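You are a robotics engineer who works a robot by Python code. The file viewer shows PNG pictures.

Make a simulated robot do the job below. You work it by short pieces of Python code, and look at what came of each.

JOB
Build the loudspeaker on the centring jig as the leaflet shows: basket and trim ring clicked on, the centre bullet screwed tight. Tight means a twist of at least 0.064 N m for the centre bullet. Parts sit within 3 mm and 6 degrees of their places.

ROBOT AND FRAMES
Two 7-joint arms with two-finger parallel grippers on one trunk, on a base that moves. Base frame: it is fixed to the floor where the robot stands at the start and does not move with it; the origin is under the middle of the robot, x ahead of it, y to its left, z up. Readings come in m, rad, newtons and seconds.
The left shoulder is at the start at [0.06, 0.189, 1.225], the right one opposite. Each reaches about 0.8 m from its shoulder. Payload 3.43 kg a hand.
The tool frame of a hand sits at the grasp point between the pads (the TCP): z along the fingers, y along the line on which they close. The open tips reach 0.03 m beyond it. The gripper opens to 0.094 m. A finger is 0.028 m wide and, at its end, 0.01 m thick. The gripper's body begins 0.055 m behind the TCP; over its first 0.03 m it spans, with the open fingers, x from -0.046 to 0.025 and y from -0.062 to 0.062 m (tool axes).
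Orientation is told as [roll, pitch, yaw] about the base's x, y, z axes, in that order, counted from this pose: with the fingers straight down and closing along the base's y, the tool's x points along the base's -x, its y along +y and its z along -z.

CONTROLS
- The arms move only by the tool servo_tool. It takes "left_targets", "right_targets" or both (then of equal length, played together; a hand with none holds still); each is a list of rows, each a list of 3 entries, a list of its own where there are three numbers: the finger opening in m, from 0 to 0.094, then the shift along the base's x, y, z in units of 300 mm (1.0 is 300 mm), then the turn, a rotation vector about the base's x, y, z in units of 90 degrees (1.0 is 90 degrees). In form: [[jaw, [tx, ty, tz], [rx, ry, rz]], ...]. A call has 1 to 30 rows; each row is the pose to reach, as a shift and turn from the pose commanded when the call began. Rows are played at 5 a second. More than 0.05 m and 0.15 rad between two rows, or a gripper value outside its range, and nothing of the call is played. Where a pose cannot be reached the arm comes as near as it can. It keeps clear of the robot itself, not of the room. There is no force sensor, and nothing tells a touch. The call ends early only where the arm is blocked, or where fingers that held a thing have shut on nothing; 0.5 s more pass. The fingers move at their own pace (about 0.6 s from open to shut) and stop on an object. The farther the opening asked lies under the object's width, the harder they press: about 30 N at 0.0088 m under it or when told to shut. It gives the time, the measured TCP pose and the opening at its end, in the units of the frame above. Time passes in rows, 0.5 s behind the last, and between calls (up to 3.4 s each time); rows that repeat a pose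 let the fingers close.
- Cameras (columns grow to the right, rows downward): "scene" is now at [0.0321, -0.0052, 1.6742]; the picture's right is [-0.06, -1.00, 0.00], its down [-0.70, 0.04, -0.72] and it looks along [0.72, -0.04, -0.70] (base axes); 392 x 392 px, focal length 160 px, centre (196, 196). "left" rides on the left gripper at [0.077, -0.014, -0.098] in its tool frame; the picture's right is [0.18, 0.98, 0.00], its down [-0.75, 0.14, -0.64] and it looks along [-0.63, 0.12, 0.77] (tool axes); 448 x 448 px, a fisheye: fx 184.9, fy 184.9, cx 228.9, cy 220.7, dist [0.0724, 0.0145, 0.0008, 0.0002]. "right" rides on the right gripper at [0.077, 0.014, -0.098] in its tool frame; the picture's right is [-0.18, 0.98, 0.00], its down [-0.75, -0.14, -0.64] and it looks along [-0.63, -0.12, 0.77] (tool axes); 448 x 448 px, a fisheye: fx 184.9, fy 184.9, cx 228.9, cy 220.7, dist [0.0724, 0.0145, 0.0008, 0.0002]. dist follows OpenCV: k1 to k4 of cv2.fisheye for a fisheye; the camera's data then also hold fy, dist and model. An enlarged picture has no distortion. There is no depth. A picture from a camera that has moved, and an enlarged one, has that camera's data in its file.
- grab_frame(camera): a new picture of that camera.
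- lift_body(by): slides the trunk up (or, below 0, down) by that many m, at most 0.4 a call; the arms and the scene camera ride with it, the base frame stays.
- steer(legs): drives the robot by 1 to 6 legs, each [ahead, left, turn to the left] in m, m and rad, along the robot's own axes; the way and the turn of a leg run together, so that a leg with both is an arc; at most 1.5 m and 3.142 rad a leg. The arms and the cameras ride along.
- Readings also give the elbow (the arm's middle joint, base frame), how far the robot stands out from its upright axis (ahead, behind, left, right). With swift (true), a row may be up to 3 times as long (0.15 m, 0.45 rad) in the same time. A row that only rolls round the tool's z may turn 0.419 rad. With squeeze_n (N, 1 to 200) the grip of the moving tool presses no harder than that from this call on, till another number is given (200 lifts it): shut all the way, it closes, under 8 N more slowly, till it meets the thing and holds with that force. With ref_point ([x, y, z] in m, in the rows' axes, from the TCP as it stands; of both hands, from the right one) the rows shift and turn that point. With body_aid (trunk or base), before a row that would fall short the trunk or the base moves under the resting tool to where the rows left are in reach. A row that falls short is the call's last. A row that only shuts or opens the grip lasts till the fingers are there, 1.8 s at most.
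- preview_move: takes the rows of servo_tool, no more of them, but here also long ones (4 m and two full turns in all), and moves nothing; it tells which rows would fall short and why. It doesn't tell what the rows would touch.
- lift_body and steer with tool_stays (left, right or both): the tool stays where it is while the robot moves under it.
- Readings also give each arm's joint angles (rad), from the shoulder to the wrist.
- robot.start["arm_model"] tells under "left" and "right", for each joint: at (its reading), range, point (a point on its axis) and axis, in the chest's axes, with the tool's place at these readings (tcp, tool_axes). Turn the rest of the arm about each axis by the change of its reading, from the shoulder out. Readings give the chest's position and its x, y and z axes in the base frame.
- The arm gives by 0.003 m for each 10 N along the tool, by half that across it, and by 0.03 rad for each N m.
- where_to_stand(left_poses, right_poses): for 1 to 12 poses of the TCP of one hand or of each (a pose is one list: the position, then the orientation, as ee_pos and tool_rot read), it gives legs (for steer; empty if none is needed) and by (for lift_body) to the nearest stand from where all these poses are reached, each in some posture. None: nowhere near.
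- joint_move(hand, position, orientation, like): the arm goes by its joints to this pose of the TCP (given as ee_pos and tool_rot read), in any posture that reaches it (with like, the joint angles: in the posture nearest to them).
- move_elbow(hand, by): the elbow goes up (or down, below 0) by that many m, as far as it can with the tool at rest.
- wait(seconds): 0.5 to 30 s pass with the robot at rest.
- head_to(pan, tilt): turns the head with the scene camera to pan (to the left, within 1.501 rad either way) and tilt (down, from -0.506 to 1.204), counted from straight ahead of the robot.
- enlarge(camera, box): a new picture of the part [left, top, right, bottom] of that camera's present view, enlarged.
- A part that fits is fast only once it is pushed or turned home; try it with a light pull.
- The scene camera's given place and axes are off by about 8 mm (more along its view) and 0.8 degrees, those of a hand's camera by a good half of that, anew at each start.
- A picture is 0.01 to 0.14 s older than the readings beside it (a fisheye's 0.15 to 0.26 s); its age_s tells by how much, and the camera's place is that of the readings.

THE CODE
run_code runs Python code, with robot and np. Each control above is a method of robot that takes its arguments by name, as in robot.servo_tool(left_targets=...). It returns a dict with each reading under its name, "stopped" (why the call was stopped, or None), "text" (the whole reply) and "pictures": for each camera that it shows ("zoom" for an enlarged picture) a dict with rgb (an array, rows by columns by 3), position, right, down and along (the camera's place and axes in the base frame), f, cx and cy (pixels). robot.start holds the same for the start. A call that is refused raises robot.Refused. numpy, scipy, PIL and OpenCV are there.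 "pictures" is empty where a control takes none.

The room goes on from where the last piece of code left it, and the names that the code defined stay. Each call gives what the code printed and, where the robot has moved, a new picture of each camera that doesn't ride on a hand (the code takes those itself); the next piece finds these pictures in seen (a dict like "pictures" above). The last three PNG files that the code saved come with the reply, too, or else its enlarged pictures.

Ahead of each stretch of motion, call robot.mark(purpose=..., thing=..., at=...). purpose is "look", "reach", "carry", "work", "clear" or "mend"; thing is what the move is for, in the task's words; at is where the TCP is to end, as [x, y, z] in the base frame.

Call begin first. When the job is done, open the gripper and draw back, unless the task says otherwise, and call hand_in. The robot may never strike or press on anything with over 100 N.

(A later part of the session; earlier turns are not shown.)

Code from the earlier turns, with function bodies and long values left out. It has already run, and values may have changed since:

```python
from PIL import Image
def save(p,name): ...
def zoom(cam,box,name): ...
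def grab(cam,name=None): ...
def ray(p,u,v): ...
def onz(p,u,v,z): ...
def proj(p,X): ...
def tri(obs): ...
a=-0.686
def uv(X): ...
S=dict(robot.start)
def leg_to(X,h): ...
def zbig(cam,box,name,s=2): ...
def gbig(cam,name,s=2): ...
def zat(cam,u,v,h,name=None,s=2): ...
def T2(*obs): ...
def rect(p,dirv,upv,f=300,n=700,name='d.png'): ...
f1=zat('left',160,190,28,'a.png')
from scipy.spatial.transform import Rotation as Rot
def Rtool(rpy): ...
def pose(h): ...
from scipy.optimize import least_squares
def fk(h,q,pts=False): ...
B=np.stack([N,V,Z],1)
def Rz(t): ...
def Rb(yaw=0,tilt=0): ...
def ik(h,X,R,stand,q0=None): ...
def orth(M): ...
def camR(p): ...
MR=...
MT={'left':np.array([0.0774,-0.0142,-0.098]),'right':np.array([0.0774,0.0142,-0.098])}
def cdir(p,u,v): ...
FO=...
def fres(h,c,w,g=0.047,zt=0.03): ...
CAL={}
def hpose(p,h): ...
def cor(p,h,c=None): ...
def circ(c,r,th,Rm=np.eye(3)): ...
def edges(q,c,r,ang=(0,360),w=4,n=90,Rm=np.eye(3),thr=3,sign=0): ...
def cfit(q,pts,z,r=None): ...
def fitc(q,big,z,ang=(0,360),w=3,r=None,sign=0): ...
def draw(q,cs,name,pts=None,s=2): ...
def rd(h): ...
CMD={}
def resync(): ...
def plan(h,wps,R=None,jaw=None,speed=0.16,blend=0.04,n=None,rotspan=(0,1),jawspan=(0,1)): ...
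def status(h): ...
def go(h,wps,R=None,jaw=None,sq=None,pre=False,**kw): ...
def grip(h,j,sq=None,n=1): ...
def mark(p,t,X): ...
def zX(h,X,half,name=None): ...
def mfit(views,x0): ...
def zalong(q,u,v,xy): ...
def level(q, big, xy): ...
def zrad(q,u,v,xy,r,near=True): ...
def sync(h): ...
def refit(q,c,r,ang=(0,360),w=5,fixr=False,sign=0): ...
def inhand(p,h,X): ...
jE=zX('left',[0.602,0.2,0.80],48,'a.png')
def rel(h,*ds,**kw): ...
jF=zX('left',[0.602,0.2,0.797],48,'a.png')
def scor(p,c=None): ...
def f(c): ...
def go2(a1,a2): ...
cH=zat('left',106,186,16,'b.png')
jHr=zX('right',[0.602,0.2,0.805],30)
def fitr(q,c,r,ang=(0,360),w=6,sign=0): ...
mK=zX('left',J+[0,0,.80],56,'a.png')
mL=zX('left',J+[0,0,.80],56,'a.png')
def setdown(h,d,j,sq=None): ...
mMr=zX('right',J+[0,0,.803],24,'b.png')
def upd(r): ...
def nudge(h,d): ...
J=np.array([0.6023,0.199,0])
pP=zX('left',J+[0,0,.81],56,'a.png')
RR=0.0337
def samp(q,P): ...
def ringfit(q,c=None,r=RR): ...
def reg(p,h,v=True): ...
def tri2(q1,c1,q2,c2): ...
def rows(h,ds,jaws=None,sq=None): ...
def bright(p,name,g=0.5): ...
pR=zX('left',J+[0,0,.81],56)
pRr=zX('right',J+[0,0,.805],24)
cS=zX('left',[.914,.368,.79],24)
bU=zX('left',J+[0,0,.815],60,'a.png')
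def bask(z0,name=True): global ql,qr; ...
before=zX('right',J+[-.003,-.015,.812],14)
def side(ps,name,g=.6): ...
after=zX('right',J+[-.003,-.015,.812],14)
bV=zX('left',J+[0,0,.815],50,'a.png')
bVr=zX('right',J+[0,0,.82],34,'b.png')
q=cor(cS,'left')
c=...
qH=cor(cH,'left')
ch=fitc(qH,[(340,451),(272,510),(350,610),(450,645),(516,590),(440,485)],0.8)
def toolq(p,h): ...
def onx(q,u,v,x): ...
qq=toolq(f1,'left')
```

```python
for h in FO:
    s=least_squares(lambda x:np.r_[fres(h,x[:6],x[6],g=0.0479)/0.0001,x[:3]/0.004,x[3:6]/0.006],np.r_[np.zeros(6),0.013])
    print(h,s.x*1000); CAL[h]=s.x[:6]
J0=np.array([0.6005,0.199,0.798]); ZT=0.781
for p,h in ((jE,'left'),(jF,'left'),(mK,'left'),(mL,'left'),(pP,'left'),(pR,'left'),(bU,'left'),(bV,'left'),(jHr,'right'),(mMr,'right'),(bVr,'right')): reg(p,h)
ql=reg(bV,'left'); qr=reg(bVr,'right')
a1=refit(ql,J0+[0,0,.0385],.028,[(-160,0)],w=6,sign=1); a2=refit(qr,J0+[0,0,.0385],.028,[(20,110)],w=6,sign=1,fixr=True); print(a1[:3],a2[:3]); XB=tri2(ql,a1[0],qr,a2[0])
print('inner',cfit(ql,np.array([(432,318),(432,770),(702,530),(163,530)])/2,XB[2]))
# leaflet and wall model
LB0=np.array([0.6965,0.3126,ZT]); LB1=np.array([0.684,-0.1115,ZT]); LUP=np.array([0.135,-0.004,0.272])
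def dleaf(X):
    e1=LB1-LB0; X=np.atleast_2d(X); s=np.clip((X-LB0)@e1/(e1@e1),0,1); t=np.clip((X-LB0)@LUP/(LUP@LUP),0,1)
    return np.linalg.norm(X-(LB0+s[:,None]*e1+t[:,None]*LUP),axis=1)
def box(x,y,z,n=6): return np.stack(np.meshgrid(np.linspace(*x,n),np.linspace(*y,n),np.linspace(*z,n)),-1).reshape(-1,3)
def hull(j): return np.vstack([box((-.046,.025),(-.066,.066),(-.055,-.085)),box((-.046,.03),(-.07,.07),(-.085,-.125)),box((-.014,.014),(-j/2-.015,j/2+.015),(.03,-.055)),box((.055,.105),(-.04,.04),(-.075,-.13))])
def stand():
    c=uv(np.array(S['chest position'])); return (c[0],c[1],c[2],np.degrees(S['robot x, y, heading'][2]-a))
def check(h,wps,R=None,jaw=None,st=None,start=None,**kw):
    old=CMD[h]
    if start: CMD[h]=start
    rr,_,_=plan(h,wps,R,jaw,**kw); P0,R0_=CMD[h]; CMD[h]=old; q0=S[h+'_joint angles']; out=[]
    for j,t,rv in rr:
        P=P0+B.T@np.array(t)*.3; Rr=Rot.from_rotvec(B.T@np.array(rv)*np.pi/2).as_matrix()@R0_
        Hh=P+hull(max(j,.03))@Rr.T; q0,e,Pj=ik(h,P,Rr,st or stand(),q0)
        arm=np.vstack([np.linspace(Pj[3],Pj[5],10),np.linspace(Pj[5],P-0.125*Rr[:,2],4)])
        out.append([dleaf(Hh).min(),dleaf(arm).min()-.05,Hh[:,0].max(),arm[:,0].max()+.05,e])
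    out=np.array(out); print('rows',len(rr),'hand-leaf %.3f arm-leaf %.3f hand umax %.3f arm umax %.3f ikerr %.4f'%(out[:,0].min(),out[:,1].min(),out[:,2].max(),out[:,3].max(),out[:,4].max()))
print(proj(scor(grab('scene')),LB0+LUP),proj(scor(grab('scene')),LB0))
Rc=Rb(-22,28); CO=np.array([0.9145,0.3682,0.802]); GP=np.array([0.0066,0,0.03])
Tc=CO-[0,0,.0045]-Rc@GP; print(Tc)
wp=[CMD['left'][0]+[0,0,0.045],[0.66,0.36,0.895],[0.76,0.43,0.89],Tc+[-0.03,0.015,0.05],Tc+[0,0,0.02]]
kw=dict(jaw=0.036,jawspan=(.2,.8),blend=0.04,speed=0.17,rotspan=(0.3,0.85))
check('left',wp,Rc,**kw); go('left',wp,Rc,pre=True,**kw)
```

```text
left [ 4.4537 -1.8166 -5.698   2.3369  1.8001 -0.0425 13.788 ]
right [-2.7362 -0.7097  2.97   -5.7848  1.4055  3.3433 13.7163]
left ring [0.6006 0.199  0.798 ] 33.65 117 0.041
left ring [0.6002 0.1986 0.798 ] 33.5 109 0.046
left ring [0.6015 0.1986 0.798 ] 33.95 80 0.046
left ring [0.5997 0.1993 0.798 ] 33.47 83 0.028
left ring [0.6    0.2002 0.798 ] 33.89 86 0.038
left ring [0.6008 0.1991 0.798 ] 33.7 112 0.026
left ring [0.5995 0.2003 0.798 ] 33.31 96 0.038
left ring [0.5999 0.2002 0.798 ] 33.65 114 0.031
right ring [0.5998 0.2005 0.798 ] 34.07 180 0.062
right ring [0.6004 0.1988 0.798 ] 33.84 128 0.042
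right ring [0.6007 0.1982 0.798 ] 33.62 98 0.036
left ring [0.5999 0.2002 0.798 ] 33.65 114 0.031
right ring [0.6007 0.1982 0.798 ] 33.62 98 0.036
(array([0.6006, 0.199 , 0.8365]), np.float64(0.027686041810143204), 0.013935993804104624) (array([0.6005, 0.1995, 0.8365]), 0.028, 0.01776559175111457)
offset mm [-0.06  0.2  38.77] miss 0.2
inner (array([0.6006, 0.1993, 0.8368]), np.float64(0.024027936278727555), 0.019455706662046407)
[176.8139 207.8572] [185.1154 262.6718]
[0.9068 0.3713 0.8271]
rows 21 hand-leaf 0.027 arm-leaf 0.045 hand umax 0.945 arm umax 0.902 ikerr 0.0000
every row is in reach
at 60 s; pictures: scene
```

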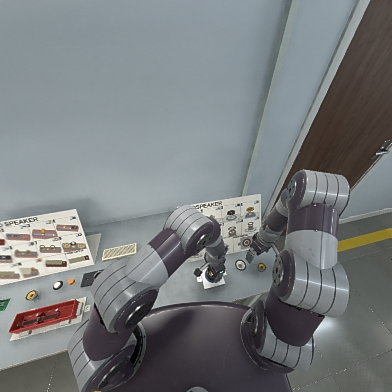

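```python
def safe_go(h,wp,R=None,**kw):
    check(h,wp,R,**kw); rr,_,_=plan(h,wp,R,**kw); t=robot.preview_move(**{h+'_targets':rr})['text']; print(t)
    if 'every row' in t: go(h,wp,R,**kw); return True
    return False
wp=[CMD['left'][0]+[0,0,0.045],[0.645,0.37,0.895],[0.76,0.45,0.89],Tc+[-0.03,0.025,0.05],Tc+[0,0,0.02]]
mark('reach','voice coil with spider',Tc)
if safe_go('left',wp,Rc,**kw):
    cW=zX('left',CO-[0,0,.008],40,'a.png'); lW=gbig('left','b.png'); gW=zX('left',[1.0,.30,.785],34,'c.png')
```

```text
rows 21 hand-leaf 0.036 arm-leaf 0.045 hand umax 0.945 arm umax 0.902 ikerr 0.0000
every row is in reach
left t 64.5 cmd [0.9068 0.3713 0.8471] cam-cmd mm [-0.4 -0.4  0.9] rd-cmd [-0.7  0.9  1. ] rot mrad [ 1.  3. -5.] gap 0.0361
at 64 s; pictures: scene, a.png, b.png, c.png
```

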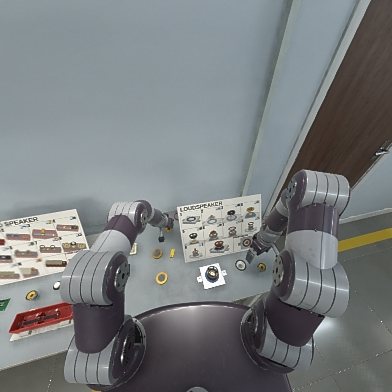

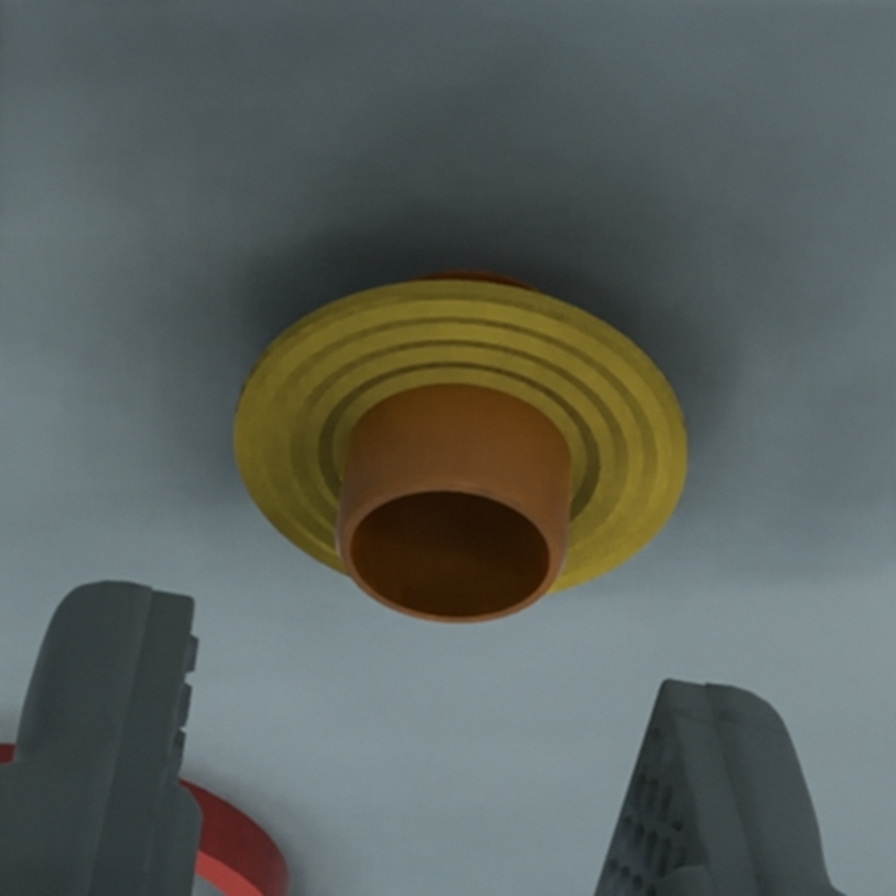

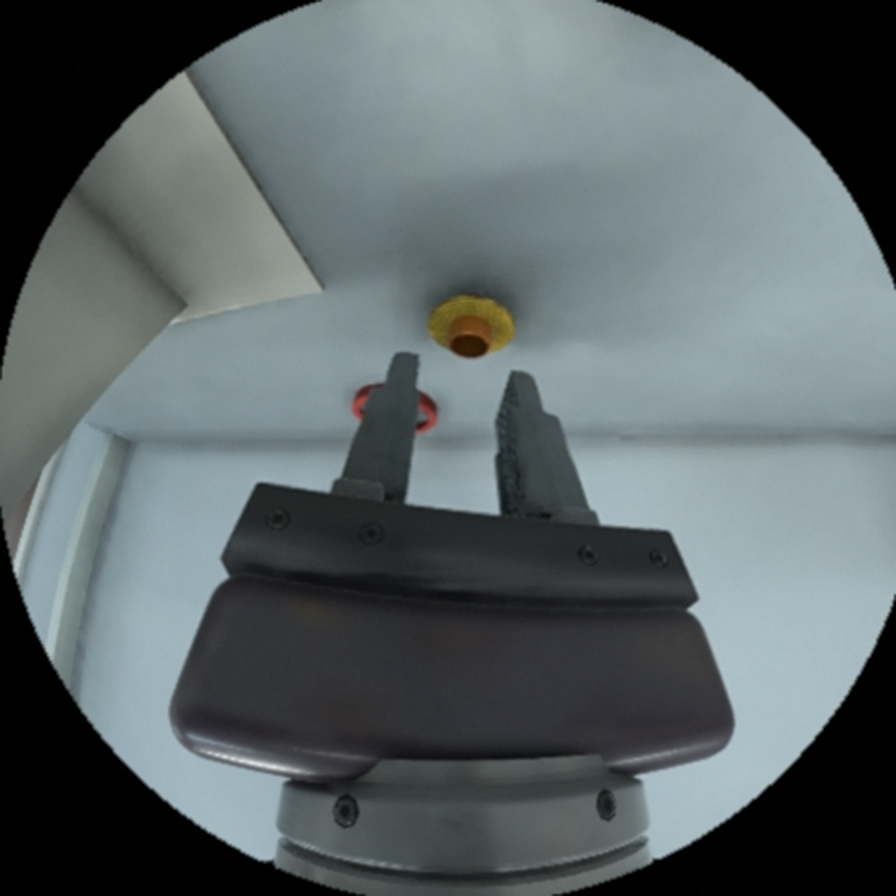

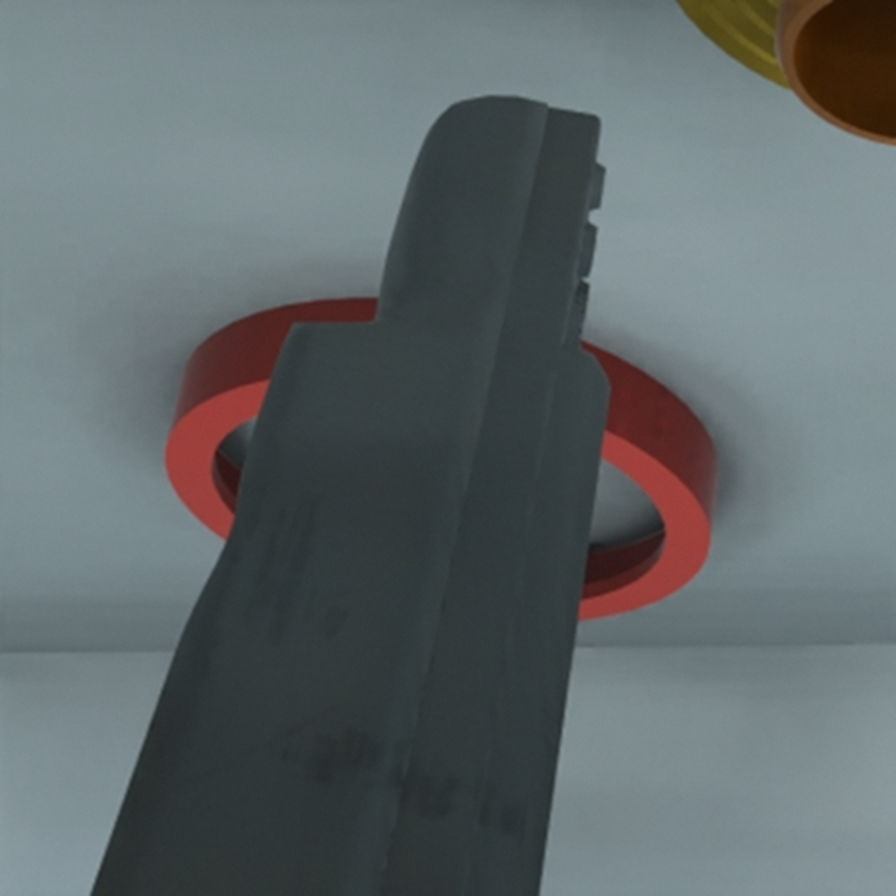

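```python
q=cor(cW,'left'); q1=cor(cS,'left')
c1=fitc(q,[(448,491),(350,550),(452,616),(550,560)],0.802); c0=fitc(q1,[(400,437),(315,510),(400,635),(510,674),(581,600),(510,480)],0.802); print(c1[:3],c0[:3])
X,e=tri([(q,*proj(q,c1[0])),(q1,*proj(q1,c0[0]))]); print(X,e)
sp=fitc(q,[(234,440),(280,530),(340,573),(570,587),(650,535),(687,455),(460,288)],X[2]-.0098,[(-110,-60),(15,65)]); print(sp[:3])
sp0=fitc(q1,[(400,217),(216,385),(300,590),(620,756),(804,590),(670,335)],X[2]-.0098,[(-140,-80),(-20,40)]); print(sp0[:3])
print('bottom',zrad(q,468,270,X,.0095),'spider bottom',zrad(q,465,280,X,.0198),'foot',zrad(q,455,383,X,.0095))
P,R=hpose(cW,'left'); print('move',(X-[0,0,.0045]-(P+R@GP))*1000)
```

```text
(array([0.915 , 0.3692, 0.802 ]), np.float64(0.008496579347686424), 0.018746642158277982) (array([0.9141, 0.3686, 0.802 ]), np.float64(0.008544733779953597), 0.007333114643451842)
[0.9134 0.3695 0.8033] [0.0001, 0.0001]
(array([0.9134, 0.3695, 0.7935]), np.float64(0.01935154657167872), 0.012900571229153973)
(array([0.9135, 0.3694, 0.7935]), np.float64(0.019570327809487437), 0.010121709010161434)
bottom 0.7810929073525472 spider bottom 0.7925103741813129 foot 0.7932012871996003
move [ -0.5237   1.7263 -19.59  ]
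at 64 s; pictures: none, as the robot has not moved
```

```python
rel('left',[0.3,1.4,-8],[0.3,1.4,-20.6],jaw=0.028,speed=0.035)
cX=zX('left',CO-[0,0,.006],40); q=cor(cX,'left'); c2=refit(q,X,.0084,w=12,sign=1); print(c2[:3]); X2,e=tri([(q,*proj(q,c2[0])),(q1,*proj(q1,c0[0]))]); print(X2,e)
P,R=hpose(cX,'left'); print('left to go',(X2-[0,0,.0045]-(P+R@GP))*1000,inhand(cX,'left',X2)); draw(q,[c2[:2]],'a.png')
```

```text
left t 65.6 cmd [0.9071 0.3727 0.8265] cam-cmd mm [-0.6 -0.3  1.2] rd-cmd [-0.8  0.5  1. ] rot mrad [-1.  5.  3.] gap 0.0281
(array([0.9135, 0.3701, 0.8033]), np.float64(0.008755419279643862), 0.10346793973897012)
[0.9131 0.37   0.8037] [0.0003, 0.0003]
left to go [-0.8977  0.6809  1.1235] [0.0049 0.0003 0.0245]
at 66 s; pictures: scene, a.png
```

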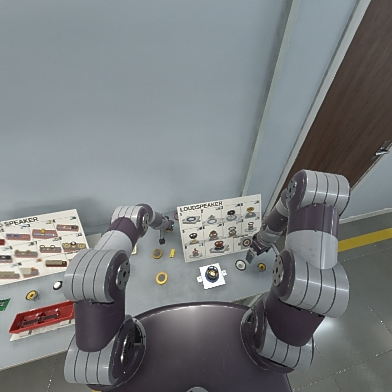

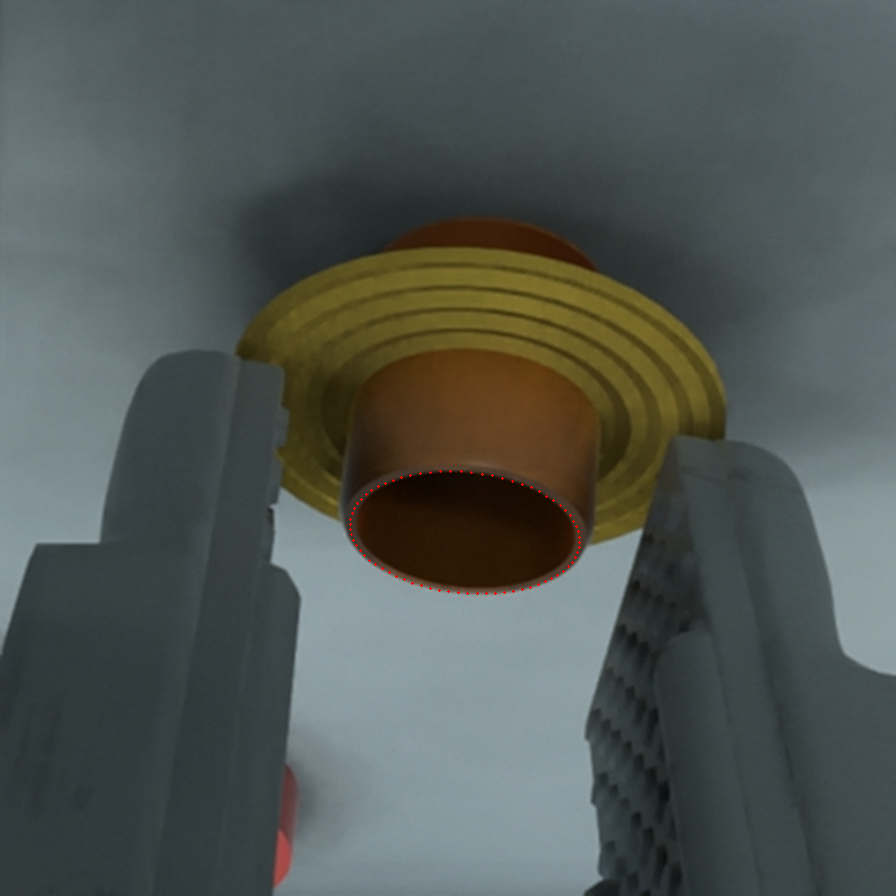

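```python
grip('left',0.0,sq=10)
cY=zX('left',CO-[0,0,.006],40,'a.png')
Rp=Rb(-62,28)
heldc=np.array([0.0043,0,0.0255]); Th=J0+[0,0,0.045]-Rp@heldc; print(Th)
wp=[CMD['left'][0]+[-0.004,0.006,0.04],[0.80,0.44,0.89],[0.685,0.37,0.897],Th*[1,1,0]+[0.012,0.04,0.897],Th+[0,0,0.028],Th]
kw=dict(blend=0.04,speed=0.14,rotspan=(0.15,0.6))
check('left',wp,Rp,**kw); go('left',wp,Rp,pre=True,**kw)
```

```text
left t 66.8 cmd [0.9071 0.3727 0.8265] cam-cmd mm [-0.6 -0.3  1.5] rd-cmd [-0.9  0.4  1.3] rot mrad [1. 3. 3.] gap 0.0189
[0.5967 0.2062 0.8675]
rows 18 hand-leaf 0.036 arm-leaf 0.049 hand umax 0.945 arm umax 0.902 ikerr 0.0000
every row is in reach
at 67 s; pictures: scene, a.png
```

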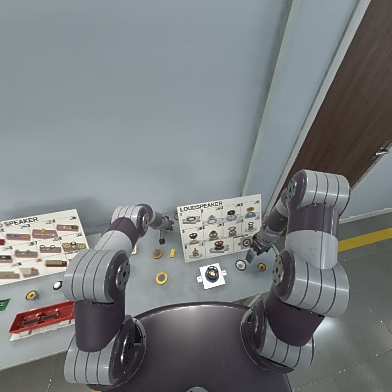

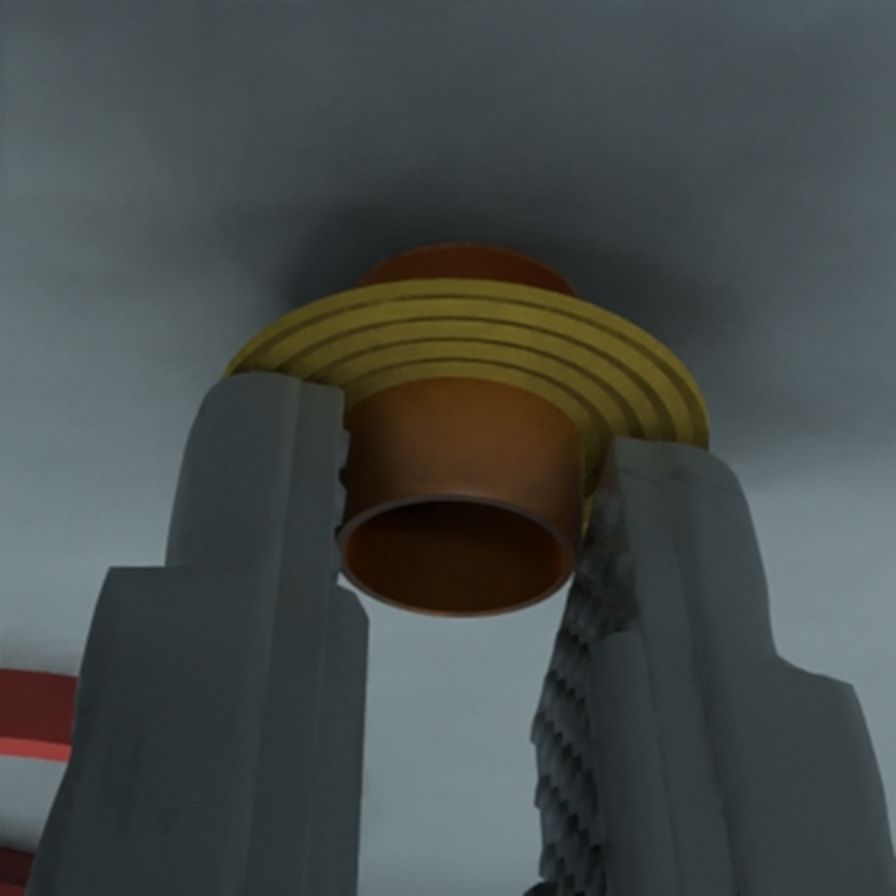

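```python
heldc=np.array([0.0035,0.0002,0.0268]); Th=J0+[0.001,0,0.051]-Rp@heldc; print(Th)
wp=[CMD['left'][0]+[-0.004,0.006,0.04],[0.80,0.44,0.89],[0.685,0.37,0.905],Th*[1,1,0]+[0.012,0.04,0.905],Th+[0,0,0.028],Th]
mark('carry','voice coil with spider',Th-[0,0,0.015])
if safe_go('left',wp,Rp,**kw):
    cZ=zX('left',J0+[0,0,.025],60,'a.png'); cZr=zX('right',J0+[0,0,.025],34,'b.png')
```

```text
[0.5969 0.2073 0.8743]
rows 18 hand-leaf 0.036 arm-leaf 0.049 hand umax 0.945 arm umax 0.902 ikerr 0.0000
every row is in reach
left t 70.8 cmd [0.5969 0.2073 0.8743] cam-cmd mm [-1.5 -0.8  1.8] rd-cmd [ 0.2 -0.4  0.7] rot mrad [1. 0. 3.] gap 0.0189
at 71 s; pictures: scene, a.png, b.png
```

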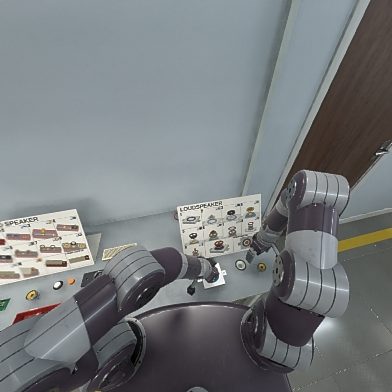

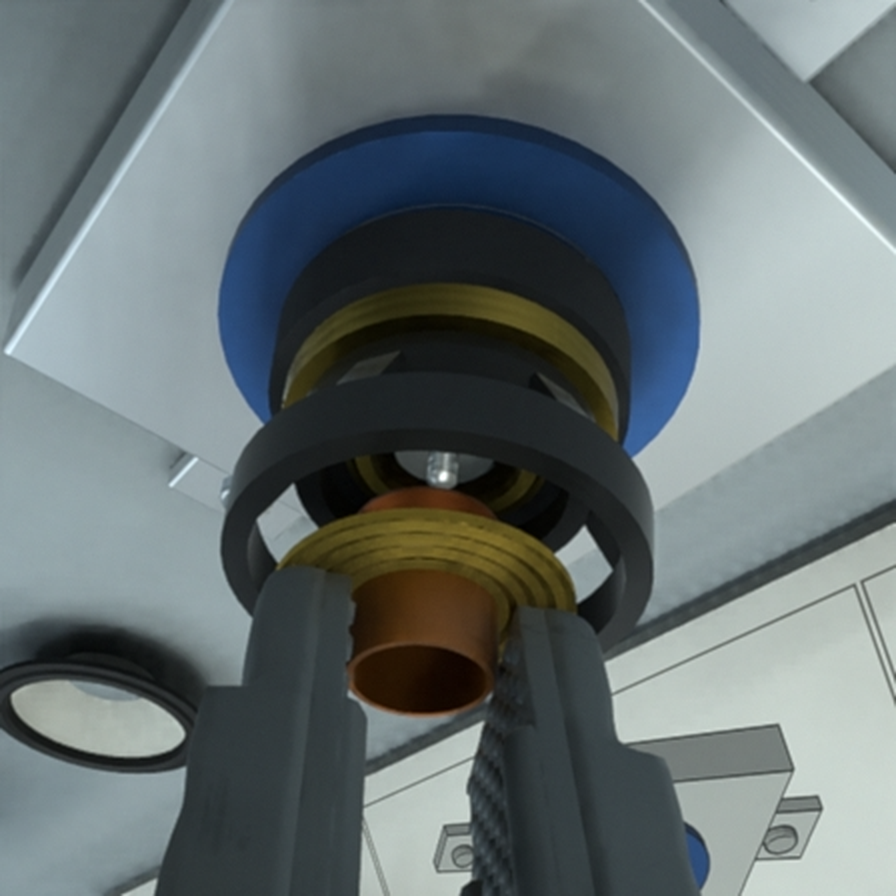

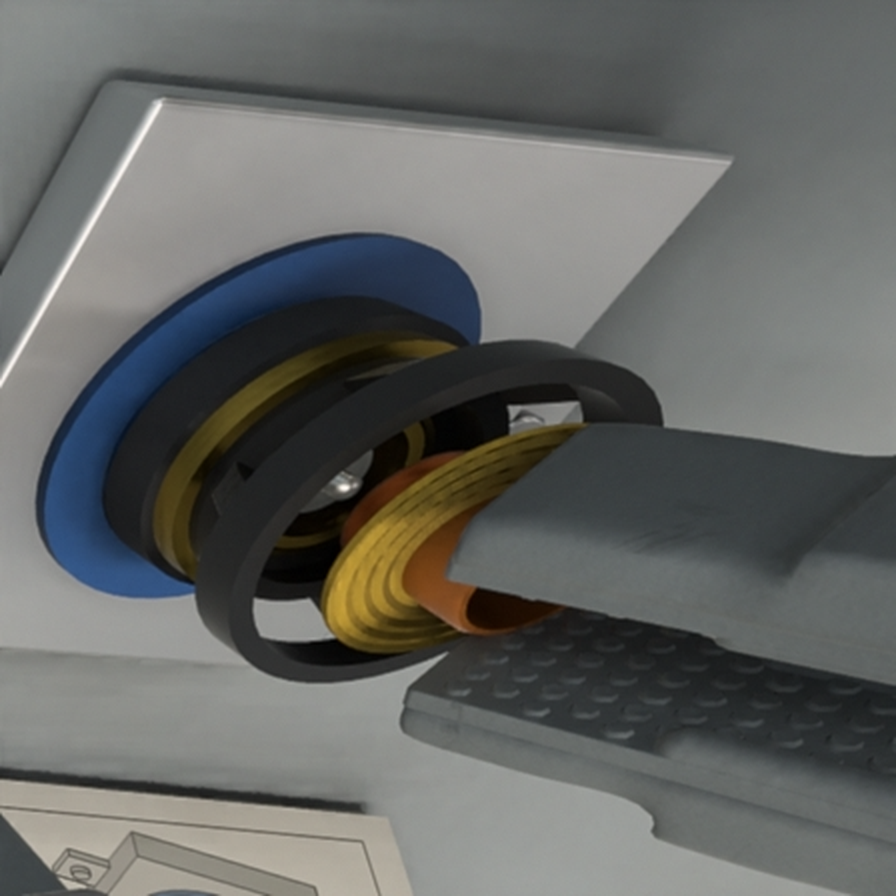

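```python
def reg(p,h,v=True):
    q=cor(p,h); c,r,n,e=ringfit(q)
    if v: print(h,'ring',c,round(r*1000,2),n,round(e,3))
    o=q['position']; k=1+0.7*(RR/r-1); q['position']=J0-(c-o)*k; return q
def same(q0,p,h):
    q=cor(p,h); q['position']=q0['position']; return q
def cres(q,E,c,n,r):
    o=q['position']; D=np.array([ray(q,u,v)[1] for u,v in E]); t=((c-o)@n)/(D@n); X=o+D*t[:,None]-c; d=np.linalg.norm(X,axis=1)
    Y=c+X/d[:,None]*r; T=np.cross(n,X/d[:,None]); m=np.cross(D,T); m/=np.linalg.norm(m,axis=1)[:,None]
    return ((Y-o)*m).sum(1)*1000
ql=reg(cZ,'left'); qr=reg(cZr,'right')
cZ2=zX('left',J0+[0,0,.042],34,'a.png'); cZ2r=zX('right',J0+[0,0,.042],20,'b.png')
ql2=same(ql,cZ2,'left'); qr2=same(qr,cZ2r,'right')
def tr(qa,qb,big): return [2*proj(qb,np.add(*ray(qa,u/2,v/2))) for u,v in big]
z0=J0[2]+.0525
A1=fitc(ql2,tr(ql,ql2,[(421,645),(354,675),(420,712),(489,683)]),z0,sign=1); A2=fitc(qr2,tr(qr,qr2,[(466,612),(480,627),(505,628),(535,617),(557,606),(474,591)]),z0,(-55,50),sign=1,r=.0085)
print(A1[:3],A2[:3]); Xt=tri2(ql2,A1[0],qr2,A2[0])
S1=fitc(ql2,tr(ql,ql2,[(278,567),(320,528),(420,508),(520,532),(577,603)]),z0-.0108,(50,190)); S2=fitc(qr2,tr(qr,qr2,[(322,600),(345,545),(400,492),(480,446),(570,423)]),z0-.0108,(185,325)); print(S1[:3],S2[:3]); Xs=tri2(ql2,S1[0],qr2,S2[0])
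B1=fitc(ql2,tr(ql,ql2,[(360,511),(390,492),(430,487),(470,497),(497,518)]),z0-.022,(70,170),r=.0095); B2=fitc(qr2,tr(qr,qr2,[(342,530),(358,500),(400,469),(450,453)]),z0-.022,(200,320),r=.0095); print(B1[:3],B2[:3]); Xb=tri2(ql2,B1[0],qr2,B2[0])
print('stud',(tri([(ql,442/2,477/2),(qr,349/2,487/2)])[0]-J0)*1000)
K1=refit(ql,XB-[0,0,.0074],.0277,(60,175),w=4); K2=refit(qr,XB,.0277,[(-10,30),(120,150)],w=3,sign=1); print(K1[:3],K2[:3])
P,R=hpose(cZ,'left'); P=P+ql['position']-cor(cZ,'left')['position']; print('in hand',R.T@(Xt-P))
cs=[(Xt,.0085),(Xs,S1[1]),(Xb,.0095),(XB,.024)]
draw(ql2,cs,'a.png');draw(qr2,cs,'b.png')
```

```text
left ring [0.6005 0.1985 0.798 ] 33.74 121 0.029
right ring [0.6005 0.1982 0.798 ] 33.73 126 0.057
(array([0.6011, 0.1971, 0.8505]), np.float64(0.00847259851705078), 0.179014547385903) (array([0.6005, 0.2025, 0.8505]), 0.0085, 0.03435605366499013)
offset mm [-1.03  0.6  54.42] miss 0.4
(array([0.6006, 0.1981, 0.8397]), np.float64(0.019318905047428794), 0.11325815377872736) (array([0.6011, 0.2032, 0.8397]), np.float64(0.020170429353315), 0.06565931353110996)
offset mm [-0.81  1.16 43.67] miss 1.2
(array([0.6002, 0.1977, 0.8285]), 0.0095, 0.0527043323494741) (array([0.6002, 0.2021, 0.8285]), 0.0095, 0.0795053449390978)
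offset mm [-1.34  0.6  32.38] miss 0.6
stud [-0.2583 -0.0753 21.8277]
(array([0.5999, 0.2001, 0.8294]), np.float64(0.027400416484120366), 0.031452531203162576) (array([0.6005, 0.1989, 0.8368]), np.float64(0.027841463842911644), 0.022655274376269866)
in hand [0.0038 0.0001 0.0247]
at 71 s; pictures: a.png, b.png
```

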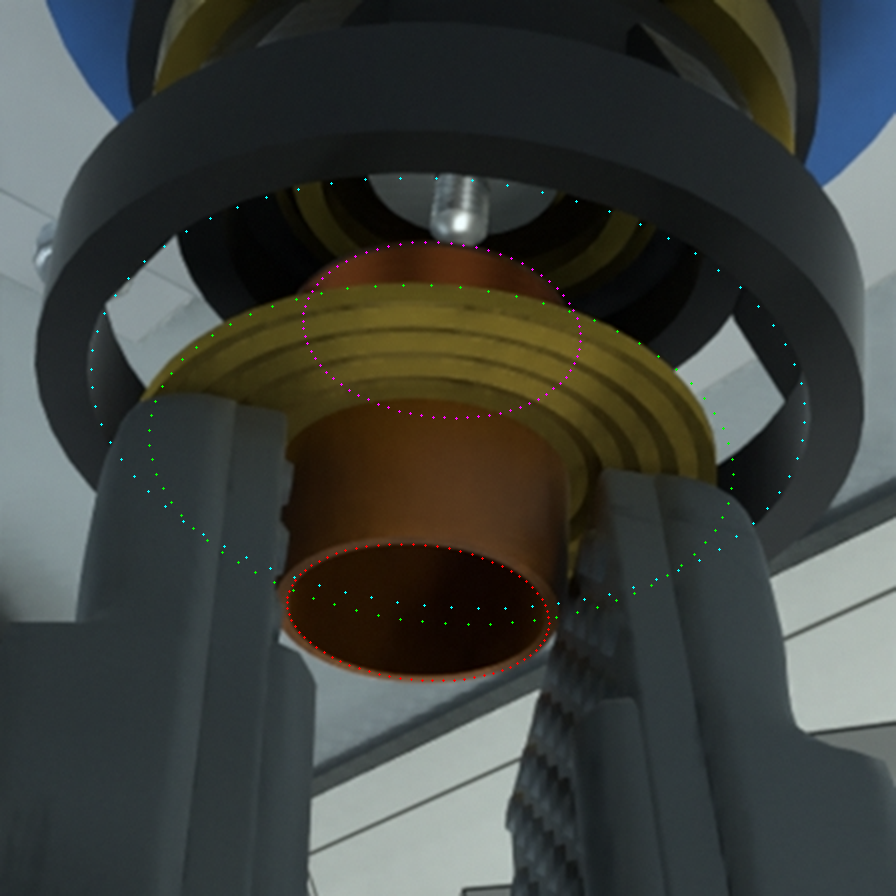

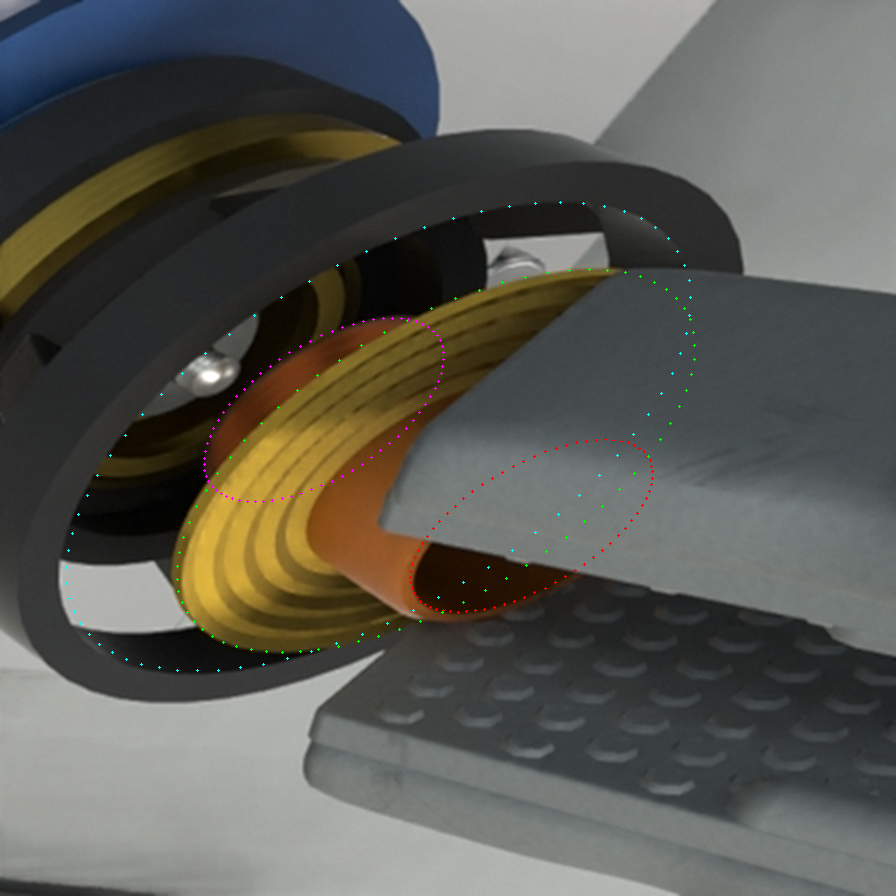

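```python
heldc=R.T@(Xt-P)
rel('left',[1.0,-0.5,-5],[1.0,-0.5,-16.0],n=7)
def coil():
    global ql,qr,ql2,qr2
    L=zX('left',J0+[0,0,.025],60); Rr=zX('right',J0+[0,0,.025],34); ql=reg(L,'left'); qr=reg(Rr,'right')
    ql2=same(ql,zX('left',J0+[0,0,.03],34),'left'); qr2=same(qr,zX('right',J0+[0,0,.033],20),'right')
    P,R=hpose(L,'left'); P=P+ql['position']-cor(L,'left')['position']; X=P+R@heldc; print('top by hand',(X-J0)*1000)
    cs=[(X,.0085),(X-[0,0,.0108],.0197),(X-[0,0,.022],.0095)]
    draw(ql2,cs,'a.png');draw(qr2,cs,'b.png'); return X
X=coil()
```

```text
left t 72.3 cmd [0.5979 0.2068 0.8583] cam-cmd mm [-2.4 -1.3  3.1] rd-cmd [-1.6  0.9  2.7] rot mrad [-2. -1.  0.] gap 0.0187
left ring [0.5993 0.199  0.798 ] 33.56 104 0.032
right ring [0.601  0.2013 0.798 ] 33.99 126 0.043
top by hand [-0.0018 -0.5528 40.1287]
at 72 s; pictures: scene, a.png, b.png
```

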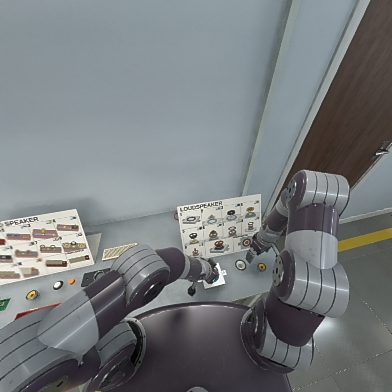

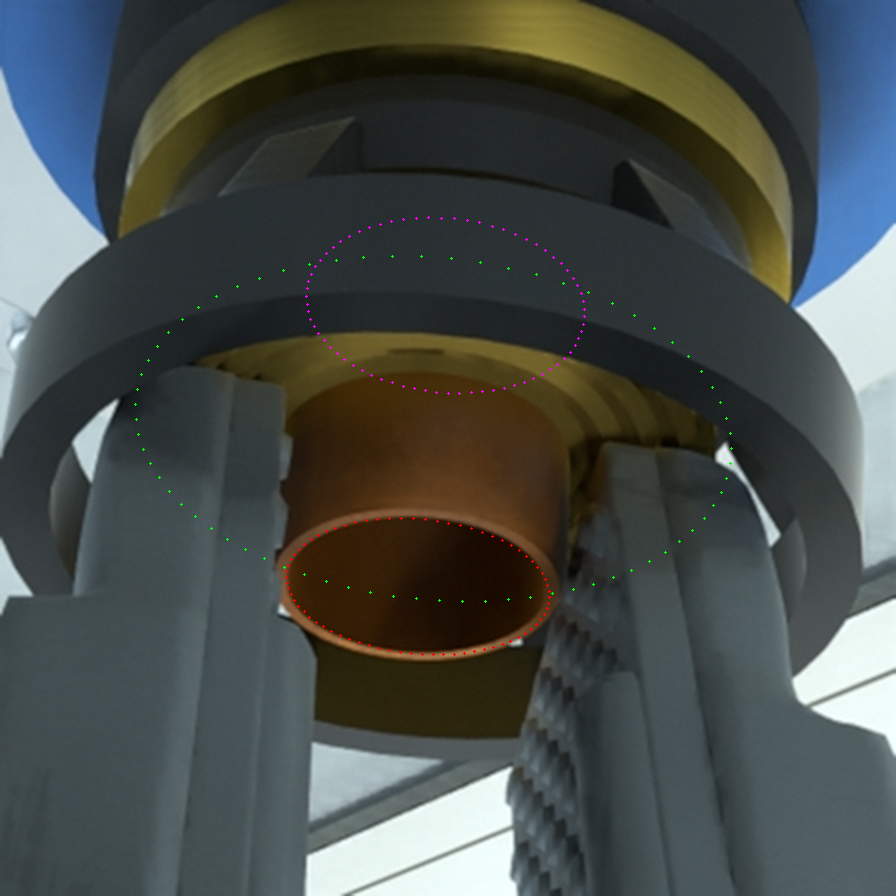

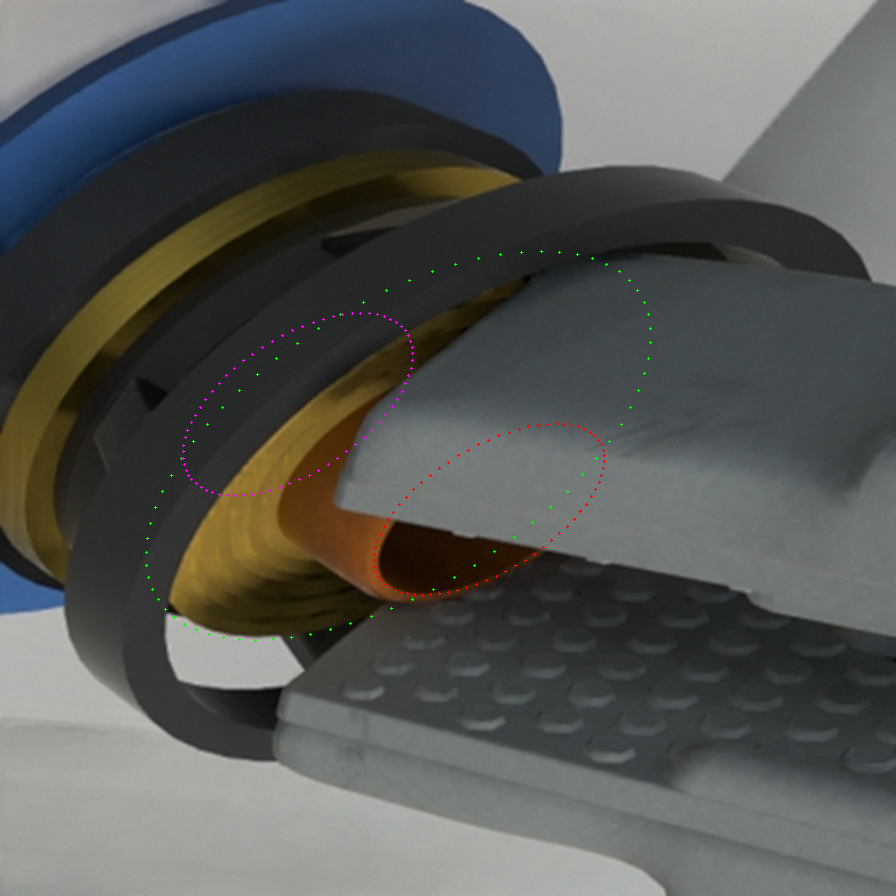

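```python
def coilfit(X):
    A1=refit(ql2,X,.0085,w=3,sign=1); A2=refit(qr2,X,.0085,(-50,50),w=4,sign=1,fixr=True); print('tube top');Xt=tri2(ql2,A1[0],qr2,A2[0])
    K1=refit(ql,XB,.0278,[(-150,-120),(0,30),(-80,-50)],w=3,sign=1); K2=refit(qr,XB,.0278,[(-10,25),(125,155)],w=3,sign=1); print('basket',K1[1],K2[1]); tri2(ql,K1[0],qr,K2[0]); return Xt
Xt=coilfit(X); print(S['text'])
s=zat('scene',*proj(scor(grab('scene')),J0+[0,0,.03]),9); bright(s,'c.png',.7)
```

```text
tube top
offset mm [-0.22 -0.57 40.07] miss 0.0
basket 0.02761735135808156 0.02692123765886597
offset mm [-0.19  1.51 40.21] miss 1.8
time: 72.3
left_ee_pos: [0.593, -0.217, 0.861]
left_tool_rot: [0.001, -0.492, -1.765]
left_finger_gap: 0.0187
left_joint angles: [-0.834, -0.204, 1.677, 1.255, 2.707, 0.086, -2.777]
left_elbow: [0.6292, 0.016, 1.2775]
right_ee_pos: [0.461, -0.3916, 0.9145]
right_tool_rot: [0.001, -0.002, -0.408]
right_finger_gap: 0.0941
right_joint angles: [0.374, 0.37, 0.457, 2.028, 0.002, 0.286, -0.822]
right_elbow: [0.4278, -0.2881, 1.3692]
left joints allow a turn about the tool's z of: [0.349, -5.934]
trunk travel left (down, up): [-0.708, 0.282]
robot x, y, heading: [0.4617, 0.0671, -0.854]
stands out: [0.397, 0.26, 0.287, 0.364]
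chest position: [0.4625, 0.066, 1.1387]
chest axes: [[0.6558, -0.7549, -0.0004], [0.7549, 0.6558, 0.0004], [0.0, -0.0006, 1.0]]
head pan, tilt: [-0.061, 0.77]
at 72 s; pictures: c.png
```

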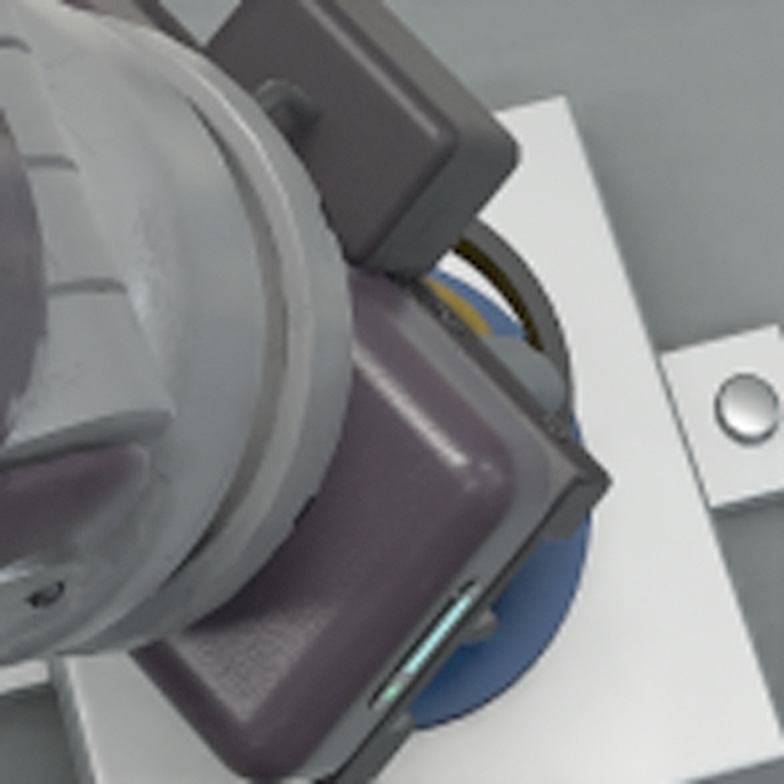

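```python
rows('left',[[0,0.4,1.3],[0.1,0.8,1.2],[0.1,0.8,0.2],[0.1,0.8,-0.8]])
X=coil(); Xt=coilfit(X)
```

```text
left t 73.3 cmd [0.598  0.2076 0.8575] cam-cmd mm [-2.3 -1.6  3.6] rd-cmd [-1.4  0.6  3.2] rot mrad [-4. -0.  1.] gap 0.0187
left ring [0.5996 0.1993 0.798 ] 33.6 101 0.033
right ring [0.601  0.2011 0.798 ] 33.99 126 0.04
top by hand [-0.0604 -0.4824 39.743 ]
tube top
offset mm [-0.31 -0.44 40.12] miss 0.0
basket 0.02765760090490029 0.027427882202487344
offset mm [-0.03  0.67 39.39] miss 0.8
at 73 s; pictures: scene, a.png, b.png
```

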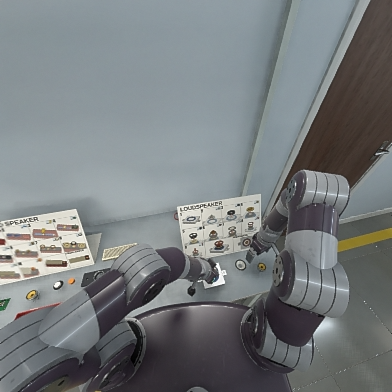

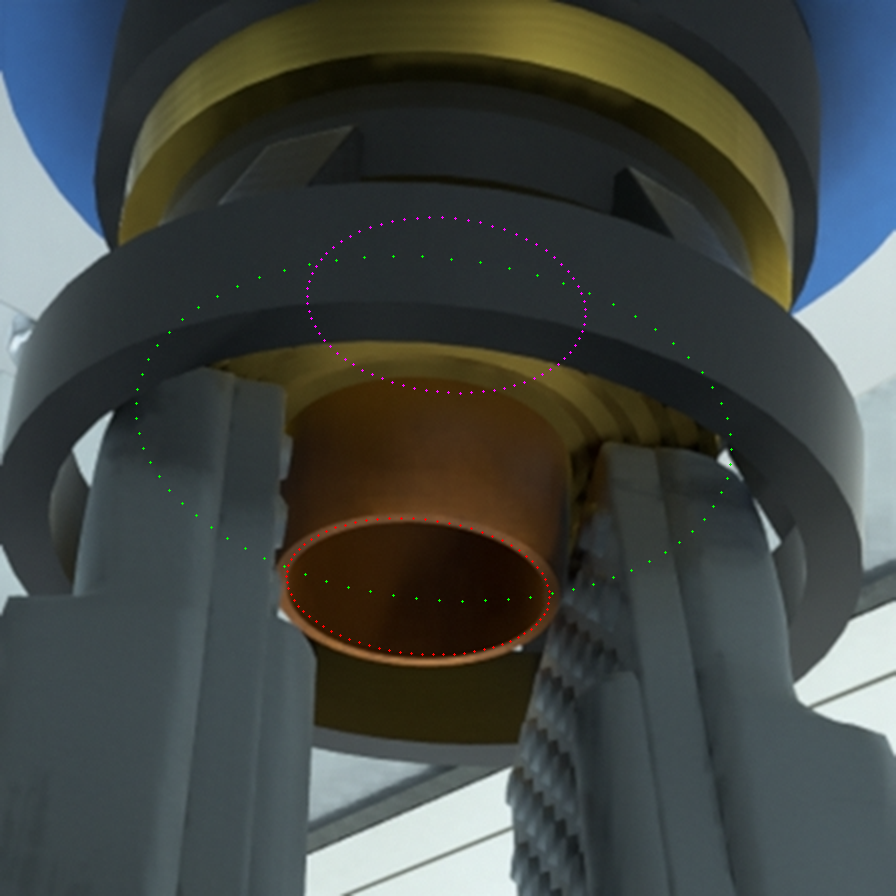

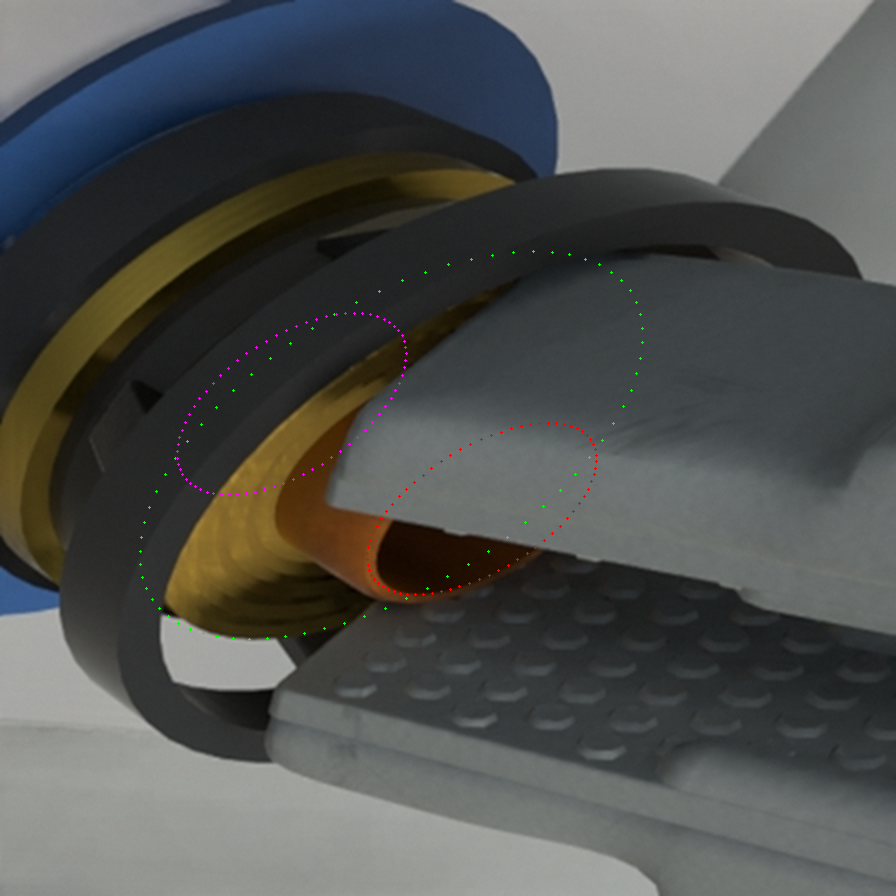

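```python
mark('mend','voice coil with spider',CMD['left'][0])
rows('left',[[0,0.1,2.3],[0,0.2,4.6]])
heldc=heldc+Rp.T@np.array([0,0,0.0005])
X=coil(); Xt=coilfit(X)
qa=reg(bV,'left'); qb=reg(bVr,'right')
k1=fitc(qa,[(430,361),(326,452),(535,455),(430,543)],J0[2]+.0187); print('collar hole',(k1[0]-J0)*1000,k1[1:3])
k1b=fitc(qa,[(425,386),(356,447),(496,449),(426,509)],J0[2]+.0168); print('pole',(k1b[0]-J0)*1000,k1b[1:3])
qa=reg(pR,'left'); qb=reg(pRr,'right')
k1=fitc(qa,[(436,401),(340,485),(532,485),(436,567)],J0[2]+.0187,sign=1); k2=fitc(qb,[(361,560),(372,588),(405,596),(470,578),(530,540),(375,508)],J0[2]+.0187,(-10,100),sign=1,r=.0103); print(k1[1],k2[1]); tri2(qa,k1[0],qb,k2[0])
```

```text
left t 74.0 cmd [0.598  0.2078 0.8621] cam-cmd mm [-1.1 -0.6 -0.8] rd-cmd [-1.3  1.3 -0.6] rot mrad [0. 1. 0.] gap 0.0189
left ring [0.601  0.1992 0.798 ] 33.75 110 0.028
right ring [0.6011 0.1992 0.798 ] 33.93 126 0.047
top by hand [-0.0501  0.6116 40.1233]
tube top
offset mm [-0.41  0.36 40.51] miss 0.2
basket 0.027718559103929567 0.027589678584798247
offset mm [ 0.05  0.33 39.18] miss 0.4
left ring [0.5999 0.2002 0.798 ] 33.65 114 0.031
right ring [0.6007 0.1982 0.798 ] 33.62 98 0.036
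collar hole [ 0.0283  0.1175 18.7   ] (np.float64(0.010424440396952733), 0.010840251794798361)
pole [-0.1208 -0.3306 16.8   ] (np.float64(0.007007159640648561), 0.015724094391576533)
left ring [0.6008 0.1991 0.798 ] 33.7 112 0.026
right ring [0.6006 0.1991 0.798 ] 33.77 89 0.029
0.010422242045078144 0.0103
offset mm [-0.09  0.46 18.97] miss 0.2
at 74 s; pictures: scene, a.png, b.png
```

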